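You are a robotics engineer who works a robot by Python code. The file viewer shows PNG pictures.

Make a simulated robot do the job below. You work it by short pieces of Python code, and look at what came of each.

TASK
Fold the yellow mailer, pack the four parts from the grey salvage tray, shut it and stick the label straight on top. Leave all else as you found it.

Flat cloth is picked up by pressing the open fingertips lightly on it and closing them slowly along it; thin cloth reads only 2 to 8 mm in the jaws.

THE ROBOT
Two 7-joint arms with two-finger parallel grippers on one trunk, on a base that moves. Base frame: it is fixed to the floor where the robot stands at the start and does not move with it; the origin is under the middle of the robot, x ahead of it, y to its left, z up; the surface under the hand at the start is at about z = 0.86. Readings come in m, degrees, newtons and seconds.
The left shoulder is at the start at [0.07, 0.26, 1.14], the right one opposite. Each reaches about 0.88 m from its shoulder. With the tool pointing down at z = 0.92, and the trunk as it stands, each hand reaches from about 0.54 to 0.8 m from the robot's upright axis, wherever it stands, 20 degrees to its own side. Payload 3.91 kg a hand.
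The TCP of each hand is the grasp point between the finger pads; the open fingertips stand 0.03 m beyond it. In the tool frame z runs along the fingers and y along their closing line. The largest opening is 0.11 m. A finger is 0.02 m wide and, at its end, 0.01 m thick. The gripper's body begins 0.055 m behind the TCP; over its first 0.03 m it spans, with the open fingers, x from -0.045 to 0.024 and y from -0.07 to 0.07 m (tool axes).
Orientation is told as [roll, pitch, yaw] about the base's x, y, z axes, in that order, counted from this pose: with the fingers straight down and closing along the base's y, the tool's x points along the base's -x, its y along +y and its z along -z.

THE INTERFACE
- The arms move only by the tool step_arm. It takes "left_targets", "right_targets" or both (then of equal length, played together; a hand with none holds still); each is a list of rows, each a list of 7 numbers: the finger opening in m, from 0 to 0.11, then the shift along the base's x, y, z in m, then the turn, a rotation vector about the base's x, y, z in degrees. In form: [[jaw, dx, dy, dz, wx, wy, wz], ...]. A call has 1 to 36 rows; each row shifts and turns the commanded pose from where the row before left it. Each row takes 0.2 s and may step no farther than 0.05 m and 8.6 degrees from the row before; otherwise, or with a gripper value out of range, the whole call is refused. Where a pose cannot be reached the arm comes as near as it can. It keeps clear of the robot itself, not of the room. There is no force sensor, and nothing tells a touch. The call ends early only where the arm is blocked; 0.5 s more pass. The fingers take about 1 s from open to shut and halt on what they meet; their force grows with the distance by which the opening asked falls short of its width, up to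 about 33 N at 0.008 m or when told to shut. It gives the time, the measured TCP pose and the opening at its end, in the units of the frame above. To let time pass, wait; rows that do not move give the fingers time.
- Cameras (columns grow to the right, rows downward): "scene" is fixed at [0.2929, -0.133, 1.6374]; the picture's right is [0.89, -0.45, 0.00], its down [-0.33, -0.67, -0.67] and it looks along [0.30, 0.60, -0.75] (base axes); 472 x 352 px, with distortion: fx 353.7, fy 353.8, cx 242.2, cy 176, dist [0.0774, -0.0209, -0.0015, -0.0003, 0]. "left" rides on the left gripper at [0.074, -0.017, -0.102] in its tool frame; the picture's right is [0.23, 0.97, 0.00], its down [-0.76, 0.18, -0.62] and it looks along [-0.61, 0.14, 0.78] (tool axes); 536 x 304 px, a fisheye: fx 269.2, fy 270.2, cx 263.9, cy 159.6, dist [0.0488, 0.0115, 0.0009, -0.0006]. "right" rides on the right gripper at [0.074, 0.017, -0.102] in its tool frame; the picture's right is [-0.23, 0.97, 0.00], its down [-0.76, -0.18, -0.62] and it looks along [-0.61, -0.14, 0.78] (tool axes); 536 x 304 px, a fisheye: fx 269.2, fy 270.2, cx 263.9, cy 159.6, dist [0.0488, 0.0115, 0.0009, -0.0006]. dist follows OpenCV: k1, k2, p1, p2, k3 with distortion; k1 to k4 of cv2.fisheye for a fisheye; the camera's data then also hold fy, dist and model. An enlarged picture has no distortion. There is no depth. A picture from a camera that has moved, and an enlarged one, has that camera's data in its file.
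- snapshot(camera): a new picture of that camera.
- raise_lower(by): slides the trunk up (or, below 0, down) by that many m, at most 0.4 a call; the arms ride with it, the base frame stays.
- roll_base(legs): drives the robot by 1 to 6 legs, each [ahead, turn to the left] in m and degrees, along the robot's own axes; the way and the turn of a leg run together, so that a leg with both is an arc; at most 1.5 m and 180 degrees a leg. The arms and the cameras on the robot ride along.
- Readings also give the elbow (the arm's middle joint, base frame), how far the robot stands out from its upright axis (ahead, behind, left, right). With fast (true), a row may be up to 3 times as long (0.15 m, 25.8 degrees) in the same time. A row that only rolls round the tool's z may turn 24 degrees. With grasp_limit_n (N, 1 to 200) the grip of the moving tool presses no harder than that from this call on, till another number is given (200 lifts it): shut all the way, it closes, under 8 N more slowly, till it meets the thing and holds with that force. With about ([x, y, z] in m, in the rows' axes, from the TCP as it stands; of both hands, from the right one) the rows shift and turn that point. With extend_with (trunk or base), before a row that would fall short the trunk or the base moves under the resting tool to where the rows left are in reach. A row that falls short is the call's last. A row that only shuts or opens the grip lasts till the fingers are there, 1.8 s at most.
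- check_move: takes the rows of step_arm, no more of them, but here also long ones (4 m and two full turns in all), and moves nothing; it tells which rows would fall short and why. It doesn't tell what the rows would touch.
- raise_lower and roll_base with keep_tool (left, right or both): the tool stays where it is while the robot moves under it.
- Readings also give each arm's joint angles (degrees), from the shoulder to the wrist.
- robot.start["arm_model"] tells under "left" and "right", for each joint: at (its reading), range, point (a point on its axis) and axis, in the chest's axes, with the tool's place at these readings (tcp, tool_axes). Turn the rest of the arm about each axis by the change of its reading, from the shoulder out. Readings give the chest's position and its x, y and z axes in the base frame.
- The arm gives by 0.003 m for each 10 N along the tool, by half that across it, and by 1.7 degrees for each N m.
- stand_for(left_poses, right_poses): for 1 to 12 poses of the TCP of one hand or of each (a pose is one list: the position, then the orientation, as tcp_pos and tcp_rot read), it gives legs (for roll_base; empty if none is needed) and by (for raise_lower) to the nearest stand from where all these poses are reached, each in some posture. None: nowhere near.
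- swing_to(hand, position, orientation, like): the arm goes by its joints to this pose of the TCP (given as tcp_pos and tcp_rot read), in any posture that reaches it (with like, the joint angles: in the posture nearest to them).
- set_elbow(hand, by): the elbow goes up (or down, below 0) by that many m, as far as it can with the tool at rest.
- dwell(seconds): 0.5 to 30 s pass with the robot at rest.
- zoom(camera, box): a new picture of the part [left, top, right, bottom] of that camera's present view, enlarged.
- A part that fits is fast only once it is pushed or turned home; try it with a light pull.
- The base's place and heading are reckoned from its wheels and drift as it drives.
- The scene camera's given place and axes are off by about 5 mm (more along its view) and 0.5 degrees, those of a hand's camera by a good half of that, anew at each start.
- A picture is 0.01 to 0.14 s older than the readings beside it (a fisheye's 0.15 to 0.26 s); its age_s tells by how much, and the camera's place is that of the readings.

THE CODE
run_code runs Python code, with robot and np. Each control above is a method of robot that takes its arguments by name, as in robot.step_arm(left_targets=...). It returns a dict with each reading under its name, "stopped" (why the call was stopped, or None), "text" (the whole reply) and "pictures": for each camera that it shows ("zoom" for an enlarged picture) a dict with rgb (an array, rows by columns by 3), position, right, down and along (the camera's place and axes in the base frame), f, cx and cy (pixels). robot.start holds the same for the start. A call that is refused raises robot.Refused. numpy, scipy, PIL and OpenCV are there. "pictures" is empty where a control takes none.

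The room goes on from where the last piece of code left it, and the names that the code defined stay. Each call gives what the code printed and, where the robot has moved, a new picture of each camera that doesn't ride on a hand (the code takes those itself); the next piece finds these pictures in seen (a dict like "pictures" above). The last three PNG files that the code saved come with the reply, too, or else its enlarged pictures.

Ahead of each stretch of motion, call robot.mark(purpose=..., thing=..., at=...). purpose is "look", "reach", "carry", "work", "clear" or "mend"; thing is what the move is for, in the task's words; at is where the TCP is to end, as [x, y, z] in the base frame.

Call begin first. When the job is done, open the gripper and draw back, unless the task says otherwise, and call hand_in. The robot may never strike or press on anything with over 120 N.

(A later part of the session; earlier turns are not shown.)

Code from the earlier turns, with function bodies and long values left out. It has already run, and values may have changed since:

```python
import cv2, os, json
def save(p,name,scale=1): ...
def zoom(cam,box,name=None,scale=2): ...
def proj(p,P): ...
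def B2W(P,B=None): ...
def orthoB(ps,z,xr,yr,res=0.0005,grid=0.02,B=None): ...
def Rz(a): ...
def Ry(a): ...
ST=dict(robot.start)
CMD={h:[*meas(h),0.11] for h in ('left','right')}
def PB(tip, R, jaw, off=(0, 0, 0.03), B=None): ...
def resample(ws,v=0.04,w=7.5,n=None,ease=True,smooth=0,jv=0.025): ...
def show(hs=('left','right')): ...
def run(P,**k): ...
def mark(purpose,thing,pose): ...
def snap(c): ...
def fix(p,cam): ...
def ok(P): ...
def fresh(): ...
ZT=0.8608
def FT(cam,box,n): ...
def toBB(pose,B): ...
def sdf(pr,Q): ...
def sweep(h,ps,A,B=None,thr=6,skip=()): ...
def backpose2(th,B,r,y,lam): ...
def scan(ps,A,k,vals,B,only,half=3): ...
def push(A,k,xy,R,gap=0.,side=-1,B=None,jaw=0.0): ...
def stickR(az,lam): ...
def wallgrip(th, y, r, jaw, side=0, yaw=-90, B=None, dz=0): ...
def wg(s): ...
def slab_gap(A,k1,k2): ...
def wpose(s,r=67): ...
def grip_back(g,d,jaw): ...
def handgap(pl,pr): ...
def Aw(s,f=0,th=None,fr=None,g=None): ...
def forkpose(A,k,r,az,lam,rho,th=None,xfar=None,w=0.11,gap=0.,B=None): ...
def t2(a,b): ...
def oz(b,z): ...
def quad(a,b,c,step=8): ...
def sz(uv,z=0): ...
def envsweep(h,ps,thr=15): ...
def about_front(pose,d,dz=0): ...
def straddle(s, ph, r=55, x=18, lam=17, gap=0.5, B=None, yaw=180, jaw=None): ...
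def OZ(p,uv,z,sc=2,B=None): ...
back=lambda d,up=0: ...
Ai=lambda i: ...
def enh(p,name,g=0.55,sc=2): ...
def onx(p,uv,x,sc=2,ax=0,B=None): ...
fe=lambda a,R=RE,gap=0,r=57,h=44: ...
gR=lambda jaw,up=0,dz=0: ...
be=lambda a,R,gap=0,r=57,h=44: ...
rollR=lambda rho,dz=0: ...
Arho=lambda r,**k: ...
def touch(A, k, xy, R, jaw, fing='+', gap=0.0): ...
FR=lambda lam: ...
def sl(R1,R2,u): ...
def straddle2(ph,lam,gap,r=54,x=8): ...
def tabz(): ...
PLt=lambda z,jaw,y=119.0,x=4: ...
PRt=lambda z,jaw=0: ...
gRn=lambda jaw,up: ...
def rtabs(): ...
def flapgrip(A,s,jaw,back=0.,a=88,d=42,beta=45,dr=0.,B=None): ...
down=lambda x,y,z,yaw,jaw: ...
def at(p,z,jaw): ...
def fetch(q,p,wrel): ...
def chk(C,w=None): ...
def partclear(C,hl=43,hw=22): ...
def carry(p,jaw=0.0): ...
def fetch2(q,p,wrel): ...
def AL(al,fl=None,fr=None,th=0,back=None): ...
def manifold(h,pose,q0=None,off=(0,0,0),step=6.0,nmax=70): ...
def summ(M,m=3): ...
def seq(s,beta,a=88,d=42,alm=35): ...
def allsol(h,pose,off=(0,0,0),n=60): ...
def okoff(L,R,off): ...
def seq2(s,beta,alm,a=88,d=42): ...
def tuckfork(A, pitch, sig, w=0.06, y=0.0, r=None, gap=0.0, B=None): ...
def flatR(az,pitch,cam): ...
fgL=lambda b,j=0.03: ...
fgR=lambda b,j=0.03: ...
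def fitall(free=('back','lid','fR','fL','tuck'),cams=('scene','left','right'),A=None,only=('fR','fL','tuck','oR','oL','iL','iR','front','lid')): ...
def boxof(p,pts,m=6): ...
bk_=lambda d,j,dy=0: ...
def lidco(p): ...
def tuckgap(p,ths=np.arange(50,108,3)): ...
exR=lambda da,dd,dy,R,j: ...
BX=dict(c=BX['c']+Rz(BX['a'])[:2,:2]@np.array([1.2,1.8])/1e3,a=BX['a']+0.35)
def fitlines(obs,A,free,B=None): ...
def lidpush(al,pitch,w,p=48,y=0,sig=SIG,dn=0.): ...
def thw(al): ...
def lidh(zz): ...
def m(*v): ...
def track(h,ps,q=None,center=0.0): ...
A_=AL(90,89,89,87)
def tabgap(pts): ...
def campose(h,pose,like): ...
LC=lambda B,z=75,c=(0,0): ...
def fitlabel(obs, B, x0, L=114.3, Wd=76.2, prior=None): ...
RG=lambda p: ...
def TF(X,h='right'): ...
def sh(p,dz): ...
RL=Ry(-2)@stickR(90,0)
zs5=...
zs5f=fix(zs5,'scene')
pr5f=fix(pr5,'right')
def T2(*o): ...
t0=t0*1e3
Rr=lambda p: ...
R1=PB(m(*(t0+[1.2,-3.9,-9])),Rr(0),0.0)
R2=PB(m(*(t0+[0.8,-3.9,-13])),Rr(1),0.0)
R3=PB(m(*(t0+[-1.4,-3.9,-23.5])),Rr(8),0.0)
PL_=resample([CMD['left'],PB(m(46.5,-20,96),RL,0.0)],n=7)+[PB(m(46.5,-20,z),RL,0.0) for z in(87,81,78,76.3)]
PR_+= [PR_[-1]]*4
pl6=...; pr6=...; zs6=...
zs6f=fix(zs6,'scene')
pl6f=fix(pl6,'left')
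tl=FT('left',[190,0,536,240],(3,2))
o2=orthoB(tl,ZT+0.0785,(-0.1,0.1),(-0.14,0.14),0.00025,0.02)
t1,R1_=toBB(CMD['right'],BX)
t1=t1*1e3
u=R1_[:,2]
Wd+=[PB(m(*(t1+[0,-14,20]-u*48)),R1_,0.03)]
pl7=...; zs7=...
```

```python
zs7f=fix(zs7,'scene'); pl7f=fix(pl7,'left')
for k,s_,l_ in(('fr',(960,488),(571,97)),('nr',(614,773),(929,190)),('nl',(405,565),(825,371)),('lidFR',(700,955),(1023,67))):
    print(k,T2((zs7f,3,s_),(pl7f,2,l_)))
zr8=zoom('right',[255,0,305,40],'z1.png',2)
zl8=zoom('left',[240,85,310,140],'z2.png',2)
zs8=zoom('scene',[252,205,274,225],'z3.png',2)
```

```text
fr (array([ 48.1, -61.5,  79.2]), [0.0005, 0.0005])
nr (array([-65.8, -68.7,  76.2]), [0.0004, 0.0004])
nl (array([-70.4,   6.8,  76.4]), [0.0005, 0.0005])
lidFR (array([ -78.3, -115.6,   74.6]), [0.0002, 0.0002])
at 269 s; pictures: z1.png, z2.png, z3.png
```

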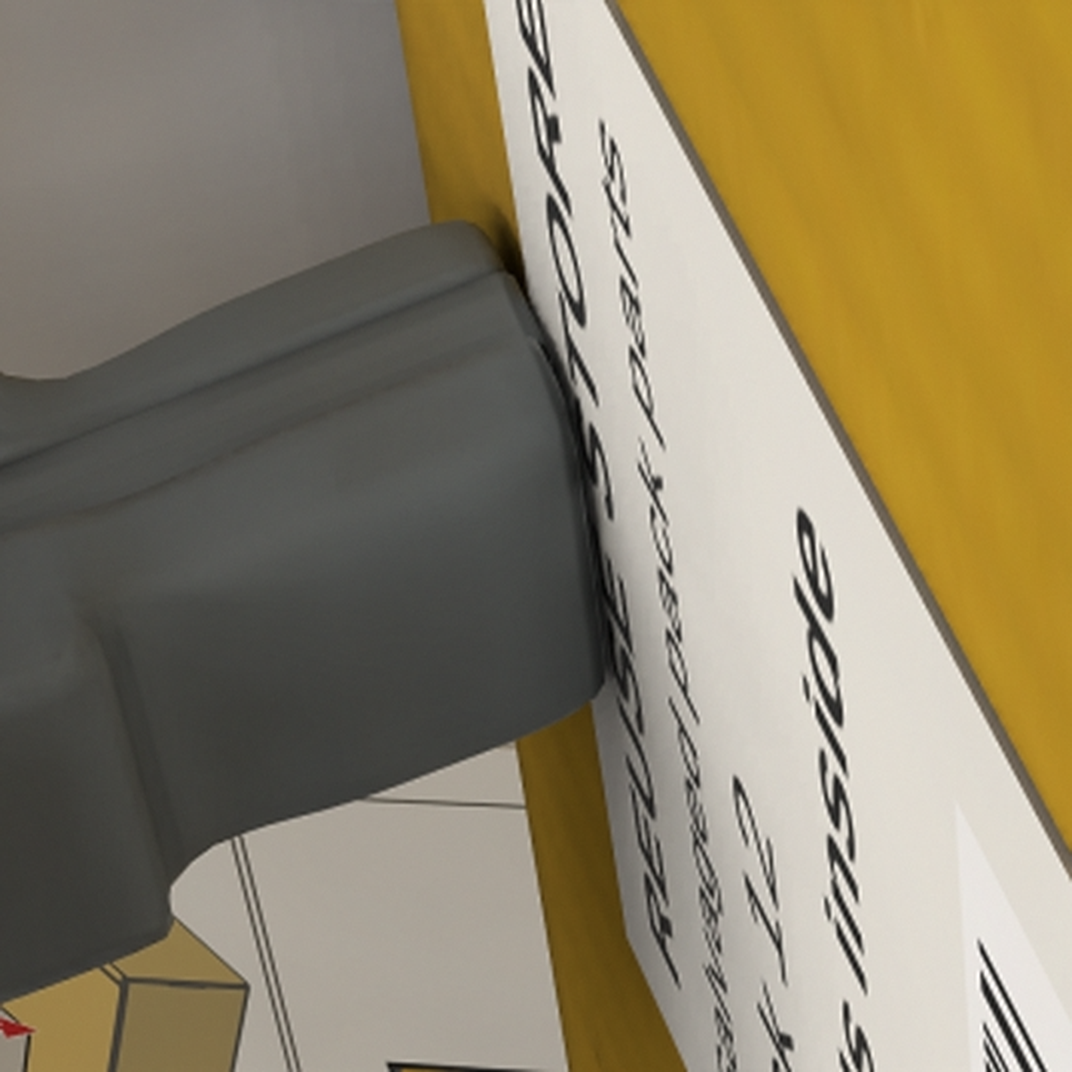

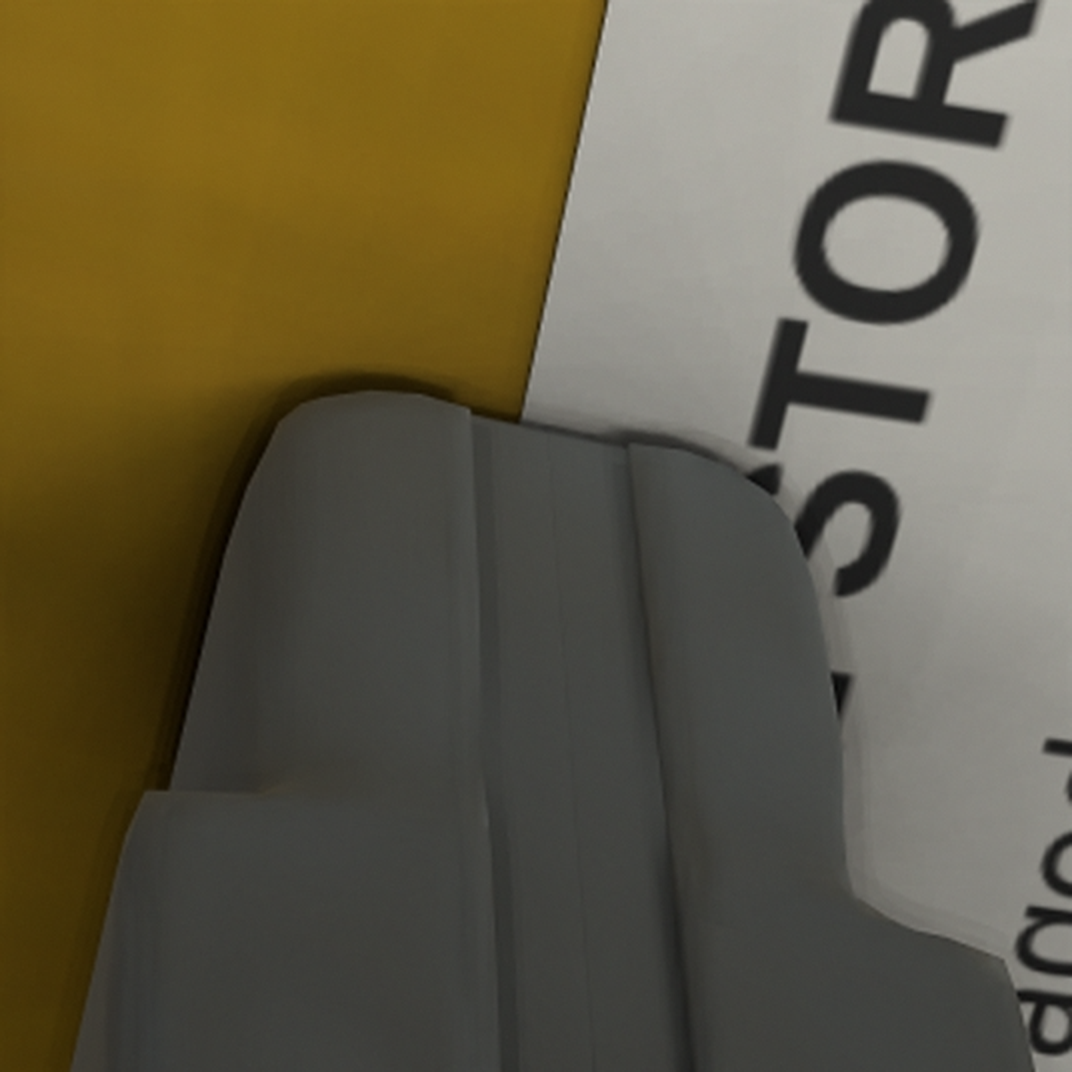

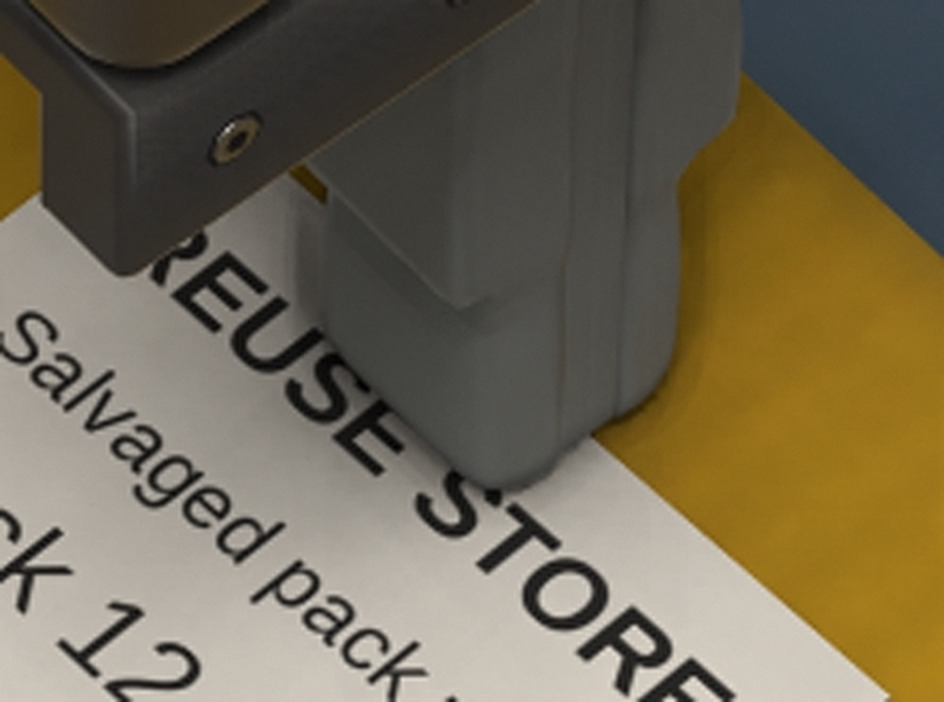

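```python
def shift(a,b,box):
    x0,y0,x1,y1=[int(v/3) for v in box]
    A=cv2.cvtColor(a['rgb'],cv2.COLOR_RGB2GRAY).astype(np.float32); B=cv2.cvtColor(b['rgb'],cv2.COLOR_RGB2GRAY).astype(np.float32)
    A=cv2.GaussianBlur(A,(0,0),0.8);B=cv2.GaussianBlur(B,(0,0),0.8)
    w=np.array([[1,0,x0],[0,1,y0]],np.float32)
    _,w=cv2.findTransformECC(A[y0:y1,x0:x1],B,w,cv2.MOTION_TRANSLATION,(3,100,1e-6),None,1)
    return (np.array([w[0,2]-x0,w[1,2]-y0])*3).round(1)
bx=dict(wallFL=(70,260,135,340),lidFL=(128,300,175,360),wallBR=(1190,560,1270,640),lidFR=(670,915,712,965),wallFR=(690,960,760,1020),footFL=(110,410,160,480))
for k,b in bx.items(): print(k,shift(zs5,zs6,b),shift(zs6,zs7,b))
for k,b in dict(cam=(1090,100,1280,290),body=(600,170,800,330),fing=(795,290,915,350)).items(): print(k,shift(zs6,zs7,b))
print('mm/px',np.linalg.norm(OZ(zs7f,(700,500),78,3)-OZ(zs7f,(710,500),78,3))/10)
# true travel of the left hand between hover and press, from a screw seen by the scene and right cameras
pr6f=fix(pr6,'right')
print('screw hover',T2((zs5f,3,(772,142)),(pr5f,2,(170,187))),'press',T2((zs6f,3,(762,318)),(pr6f,2,(253,188))))
print('screw2 hover',T2((zs5f,3,(849,92)),(pr5f,2,(180,142))),'press',T2((zs6f,3,(833,270)),(pr6f,2,(253,141))))
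for a_,b_ in(((772,142),(762,318)),((849,92),(833,270))):
    X=T2((zs6f,3,b_),(pr6f,2,(253,188) if b_[0]<800 else (253,141)))[0]
    for dzz in(60,62,63.7,65):
        print(dzz,((proj(zs5f,B2W((X+[-0.5,0,dzz])/1e3)+[0,0,ZT])+.5)*3-.5).round(1),end=' ')
    print('seen',a_,'self',((proj(zs6f,B2W(X/1e3)+[0,0,ZT])+.5)*3-.5).round(1),b_)
```

```text
wallFL [ 0.1 -0.1] [-0.5  0.7]
lidFL [ 0.1 -0.2] [-0.7  0.7]
wallBR [0.1 0. ] [-0.6  0.9]
lidFR [0.  0.1] [-0.6  0.7]
wallFR [0.  0.1] [-0.5  0.9]
footFL [0.3 0.1] [-0.3  0.8]
cam [-0.1  1.9]
body [-0.7  1.8]
fing [-0.3  0.8]
mm/px 0.2483948469674845
screw hover (array([ -4.6, -44.5, 235.6]), [0.0002, 0.0002]) press (array([ -3.6, -43.5, 172.7]), [0.0, 0.0])
screw2 hover (array([ 16.1, -44.7, 236.7]), [0.0003, 0.0003]) press (array([ 17.1, -43.7, 173.5]), [0.0001, 0.0001])
60 [769.4 146.7] 62 [769.7 140.6] 63.7 [770.  135.4] 65 [770.2 131.4] seen (772, 142) self [762.1 318. ] (762, 318)
60 [845.4  97.7] 62 [845.9  91.5] 63.7 [846.3  86.3] 65 [846.6  82.3] seen (849, 92) self [833.7 270.1] (833, 270)
at 269 s; pictures: none, as the robot has not moved
```

```python
tL,RL_=toBB(CMD['left'],BX); tL=tL*1e3
P=[PB(m(*(tL+np.array([11,2.4,0.3])*s)),Rz(-3.25*s)@RL_,0.0) for s in(0.15,0.4,0.65,0.87,1.0)]
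def look(tag=''):
    global zsN,plN,zsNf,plNf
    fresh(); plN=snap('left'); zsN=zoom('scene',[190,175,310,285]); zsNf=fix(zsN,'scene'); plNf=fix(plN,'left')
    save(plN,'l.png',2); save(zsN,'z1.png',3)
if ok({'left':P}):
    mark('mend','label',P[-1])
    run({'left':P}); look()
    for k,b in bx.items(): print(k,shift(zs7,zsN,b),end=' ')
```

```text
l tipB [ 57.1 -17.7  79.1] zB [ 0.03 -0.01 -1.  ] err [-0.3  0.2  2.5] 0.6 jaw 0.0001 q [107, -10, -129, 57, -60, 34, -112] el [-0.15  0.13  1.29]
wallFL [-0.   0.2] lidFL [0.4 0. ] wallBR [ 0.1 -0. ] lidFR [-0.1 -0.4] wallFR [ 0. -0.] footFL [-0.2 -0.4]
at 270 s; pictures: scene, l.png, z1.png
```

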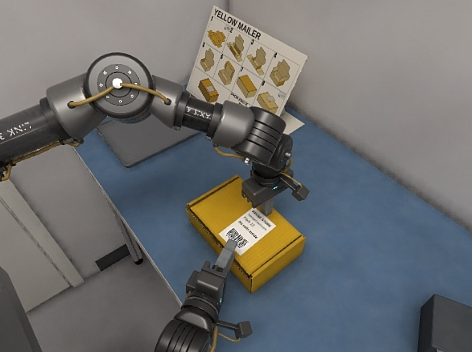

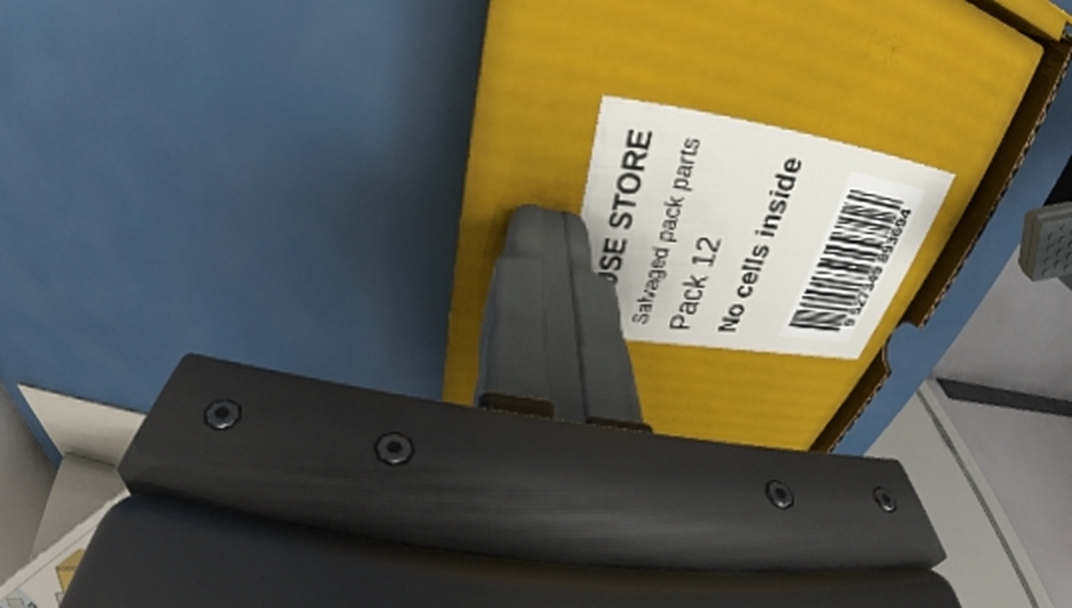

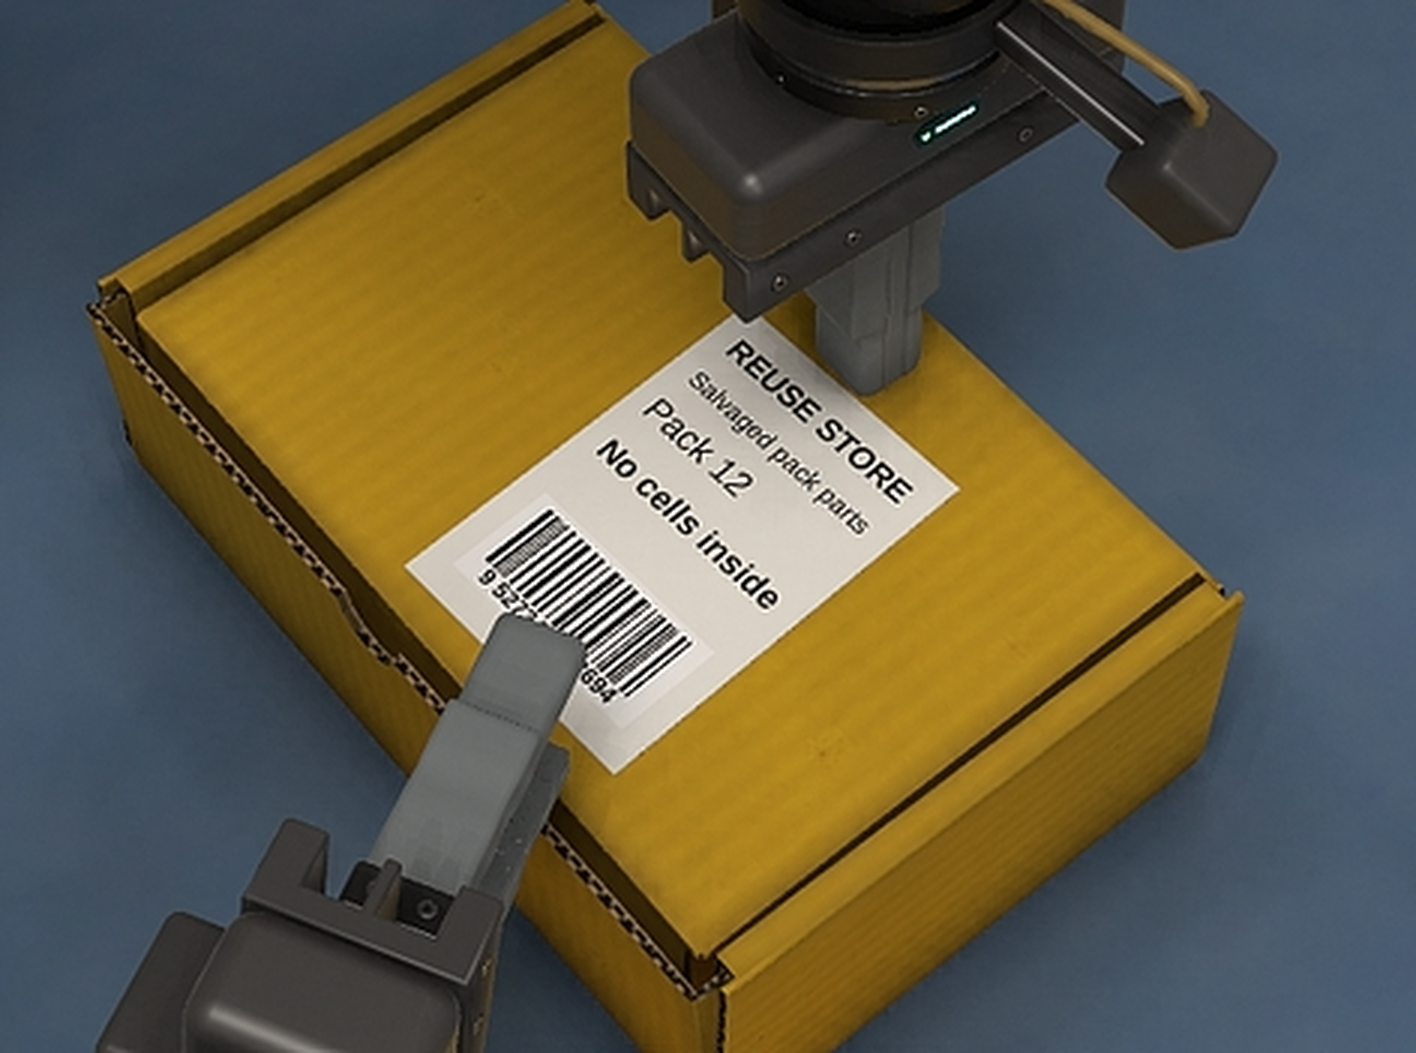

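```python
zr9=zoom('right',[255,0,305,40],'z1.png',2); zr9f=fix(zr9,'right')
zr10=zoom('right',[295,40,345,115],'z2.png',2); zr10f=fix(zr10,'right')
zl9=zoom('left',[240,85,310,140],'z3.png',2); zl9f=fix(zl9,'left')
print(ST['chest position']); show()
```

```text
[-0.038, 0.1341, 1.2075]
l tipB [ 57.3 -16.2  78.8] zB [ 0.03 -0.01 -1.  ] err [-0.2  1.5  2.2] 0.4 jaw 0.0001 q [107, -10, -129, 57, -60, 34, -112] el [-0.15  0.13  1.29]
r tipB [-81.8 -60.5 118.1] zB [ 0.86  0.5  -0.12] err [-1.1  1.9  1.7] 0.5 jaw 0.0306 q [16, 20, -62, 134, 40, -47, -88] el [-0.38 -0.41  0.86]
at 270 s; pictures: z1.png, z2.png, z3.png
```

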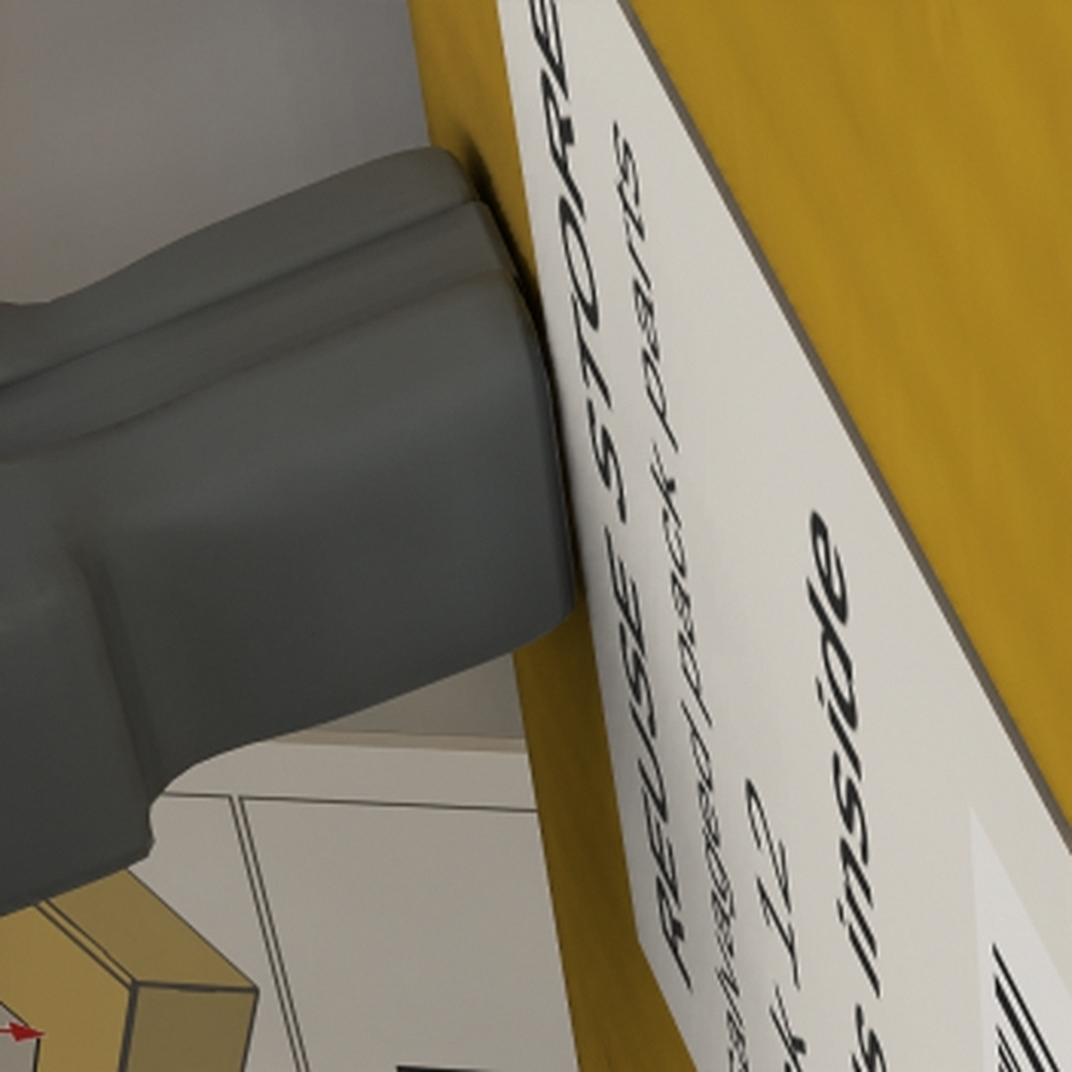

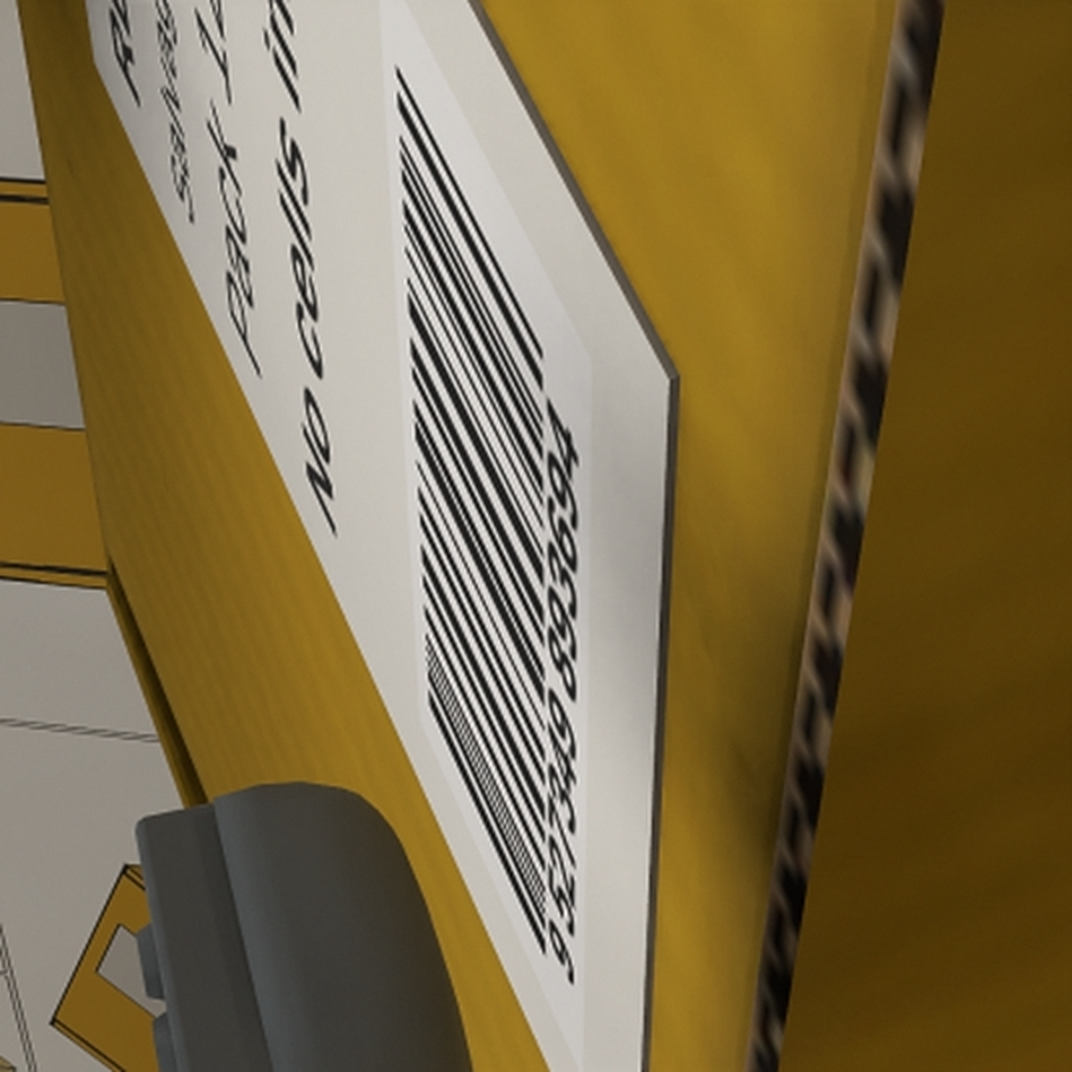

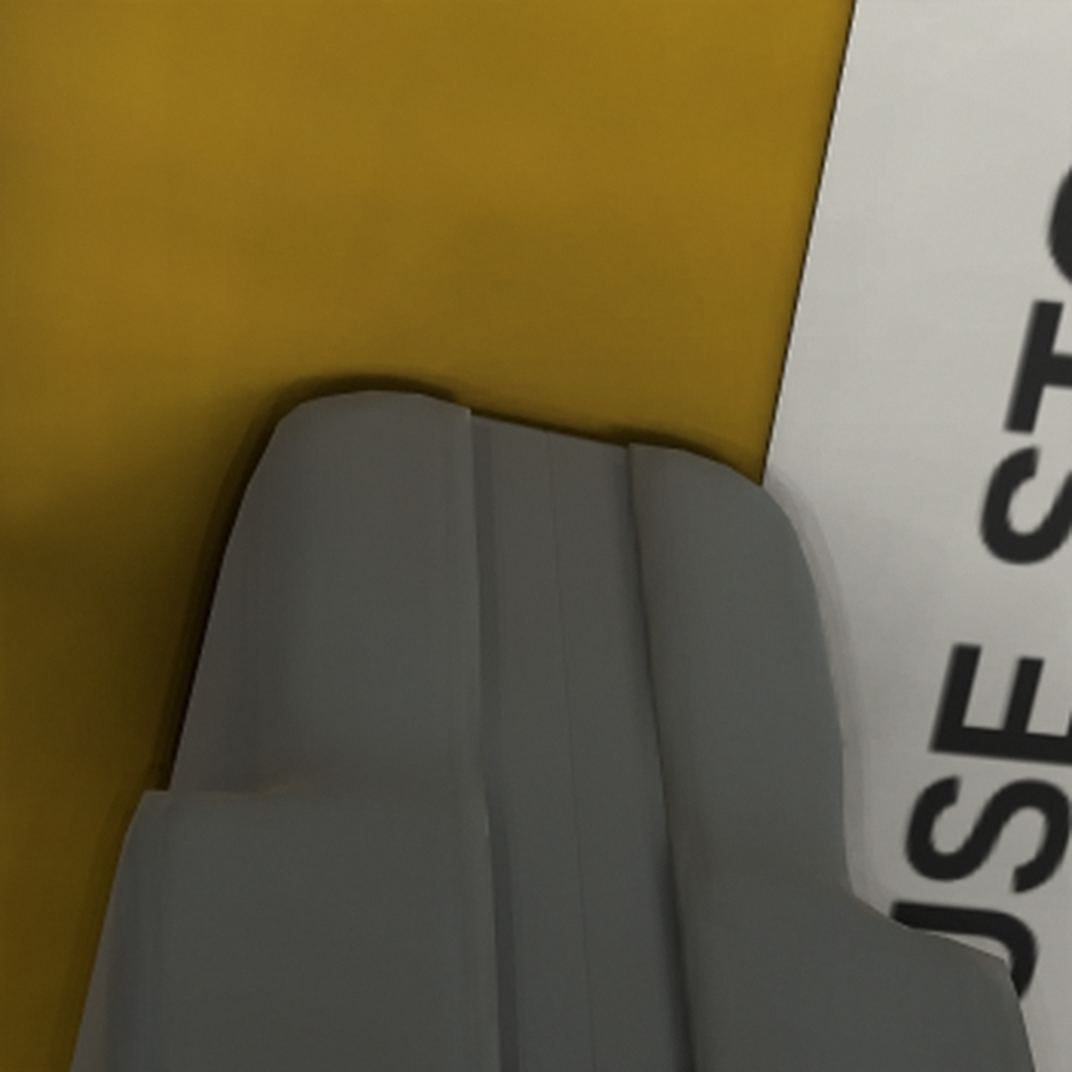

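```python
print('pad rear',T2((zl9f,2,(470,410)),(zr9f,2,(478,203))))
print('pad front',T2((zl9f,2,(630,445)),(zr9f,2,(506,272))))
print('E top',T2((zl9f,2,(958,644)),(zr9f,2,(607,527))))
print('T topleft',T2((zl9f,2,(1006,427)),(zr9f,2,(582,415))))
print('T topright',T2((zl9f,2,(1033,300)),(zr9f,2,(567,322))))
# photometric height of the label's far part from the same two cameras
def planefit(pa,pb,xr,yr,zs,res=0.0001):
    out=[]
    for z in zs:
        A=cv2.cvtColor(orthoB(pa,ZT+z/1e3,xr,yr,res,0),cv2.COLOR_RGB2GRAY).astype(np.float32); B=cv2.cvtColor(orthoB(pb,ZT+z/1e3,xr,yr,res,0),cv2.COLOR_RGB2GRAY).astype(np.float32)
        (dx,dy),q=cv2.phaseCorrelate(cv2.GaussianBlur(A,(0,0),3),cv2.GaussianBlur(B,(0,0),3),cv2.createHanningWindow(A.shape[::-1],cv2.CV_32F)); out.append((z,round(dx*res*1e3,2),round(dy*res*1e3,2),round(q,2)))
    return out
zl10=fix(zoom('left',[270,60,340,150]),'left')
print(planefit(zl10,zr9f,(0.018,0.044),(-0.05,-0.02),(77,78,79,80)))
o=np.hstack([orthoB(zl10,ZT+0.0785,(0.01,0.07),(-0.06,0.0),0.0001,0.01),orthoB(zr9f,ZT+0.0785,(0.01,0.07),(-0.06,0.0),0.0001,0.01)]); save(o,'o1.png')
```

```text
pad rear (array([ 59.4, -26.3,  78.8]), [0.0005, 0.0005])
pad front (array([ 53.5, -26.1,  78.8]), [0.0006, 0.0006])
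E top (array([ 39.4, -19.7,  77.5]), [0.0005, 0.0005])
T topleft (array([ 39.5, -28. ,  77.7]), [0.0003, 0.0003])
T topright (array([ 40. , -33.2,  77.9]), [0.0002, 0.0002])
[(77, -1.21, 0.14, -0.0), (78, -0.66, -7.11, -0.01), (79, 0.1, -1.13, -0.04), (80, 0.0, -1.05, -0.06)]
at 270 s; pictures: o1.png
```

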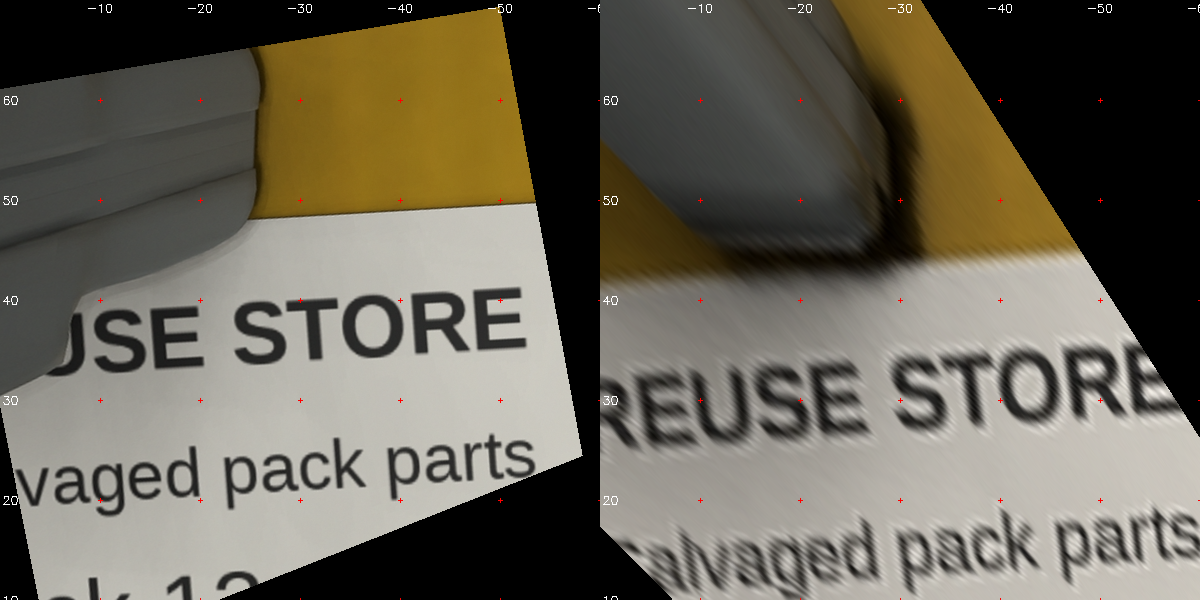

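```python
RP=Rz(0.35)@Ry(-1.7)@stickR(0,0)
HP=PB(m(-11,-21.5,77.2),RP,0.098)
Rc=Rz(-BX['a'])@CMD['left'][1]
W=[CMD['left'],PB(m(52,-18,86),sl(Rc,RP,0.1),0.01),PB(m(15,-20,90),sl(Rc,RP,0.55),0.06),PB(m(-9,-21.5,84),sl(Rc,RP,0.95),0.096),HP]
P=resample(W,v=0.02,w=8,smooth=1)
print(len(P),min(handgap(p,CMD['right']) for p in P)); sweep('left',P,A_,thr=4)
T=track('left',P); print(T[-1][0].round())
if min(handgap(p,CMD['right'])[0] for p in P)>12 and ok({'left':P}):
    mark('mend','label',HP)
    run({'left':P}); look(); prN=snap('right'); save(prN,'r.png',2)
```

```text
12 (43, 'body', 'tip-')
   0 {'tip+/lid': 2, 'tip-/lid': 3}
   10 {'tip+/lid': 3, 'tip-/lid': 4}
   11 {'tip+/lid': -2, 'tip-/lid': -2}
[ 119.  -11. -143.   84.  -33.   32. -172.]
l tipB [-10.3 -22.8  79.2] zB [ 0.02 -0.   -1.  ] err [ 0.9 -1.2  2. ] 0.3 jaw 0.1012 q [119, -11, -142, 84, -34, 32, -172] el [-0.17  0.13  1.37]
at 273 s; pictures: scene, l.png, z1.png, r.png
```

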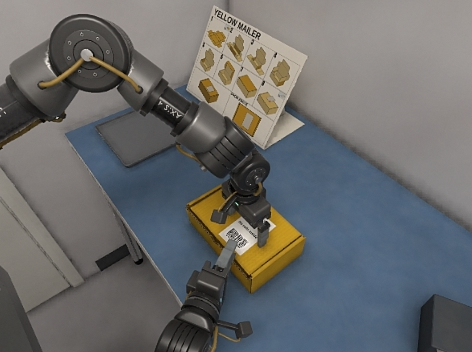

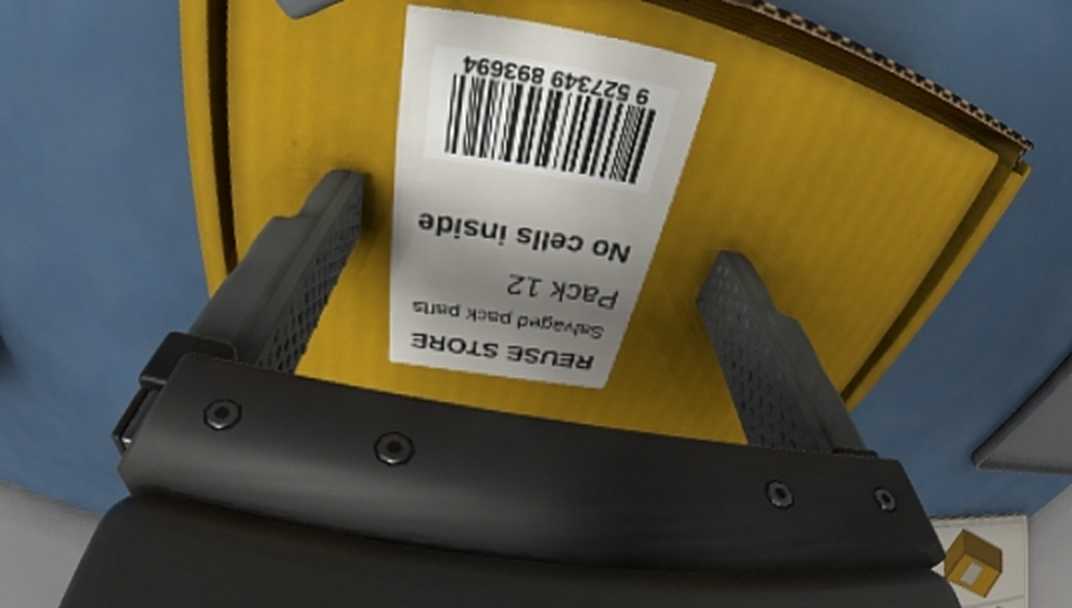

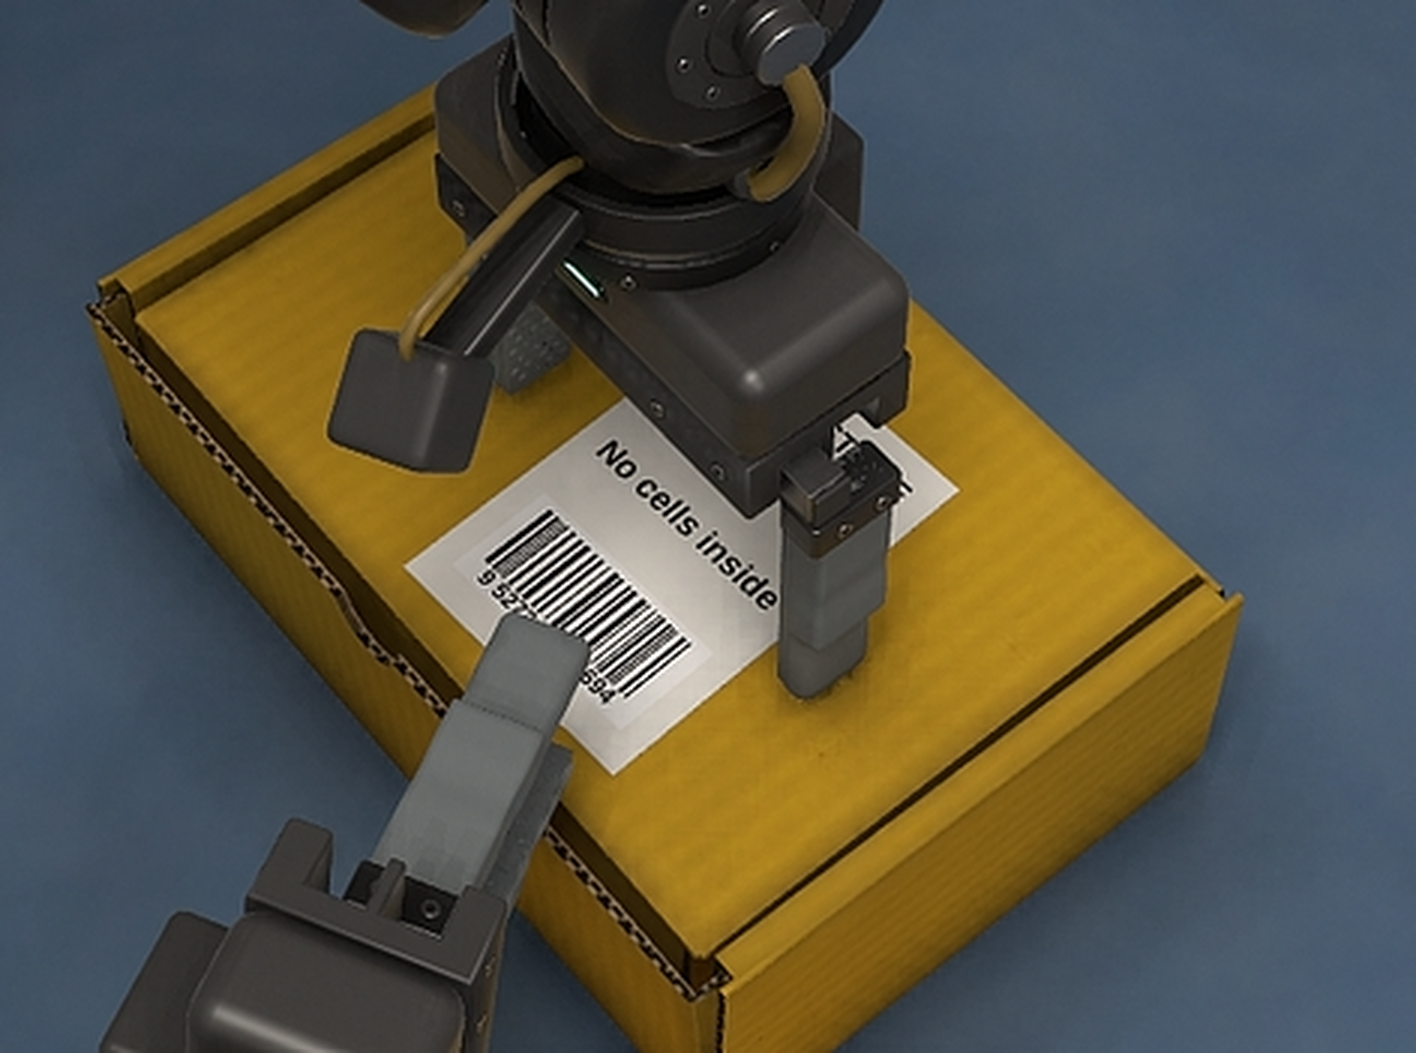

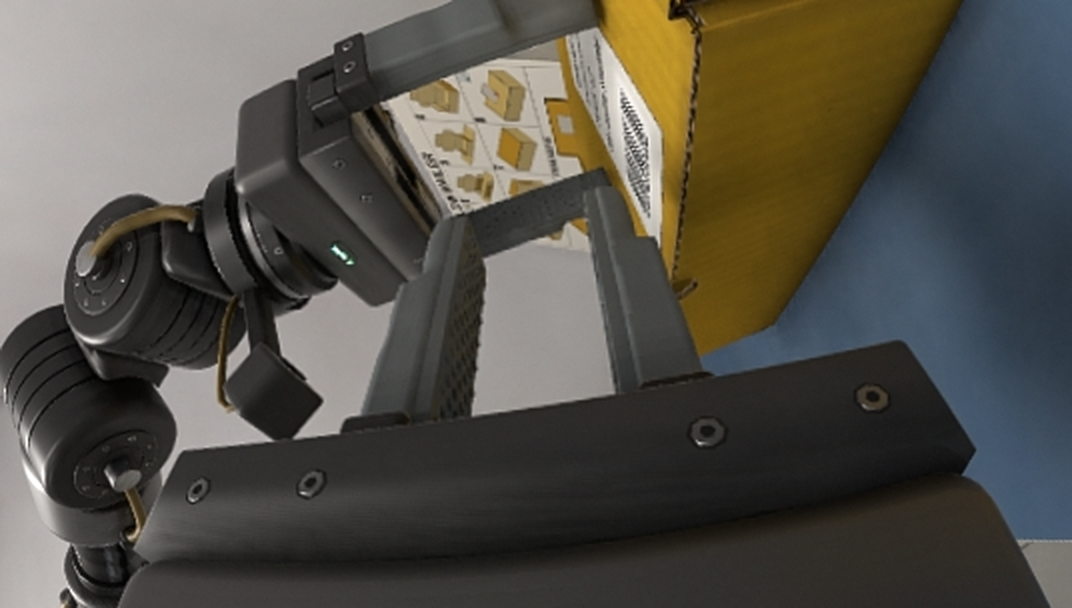

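```python
za=zoom('right',[270,0,340,115]); zb_=zoom('left',[150,70,215,125]); zc2=zoom('left',[315,110,385,170])
zaf=fix(za,'right'); zbf=fix(zb_,'left'); zcf=fix(zc2,'left')
save(za,'z1.png',2.5); save(zb_,'z2.png',2); save(zc2,'z3.png',2)
print(za['rgb'].shape,zb_['rgb'].shape)
```

```text
(536, 536, 3) (536, 536, 3)
at 273 s; pictures: z1.png, z2.png, z3.png
```

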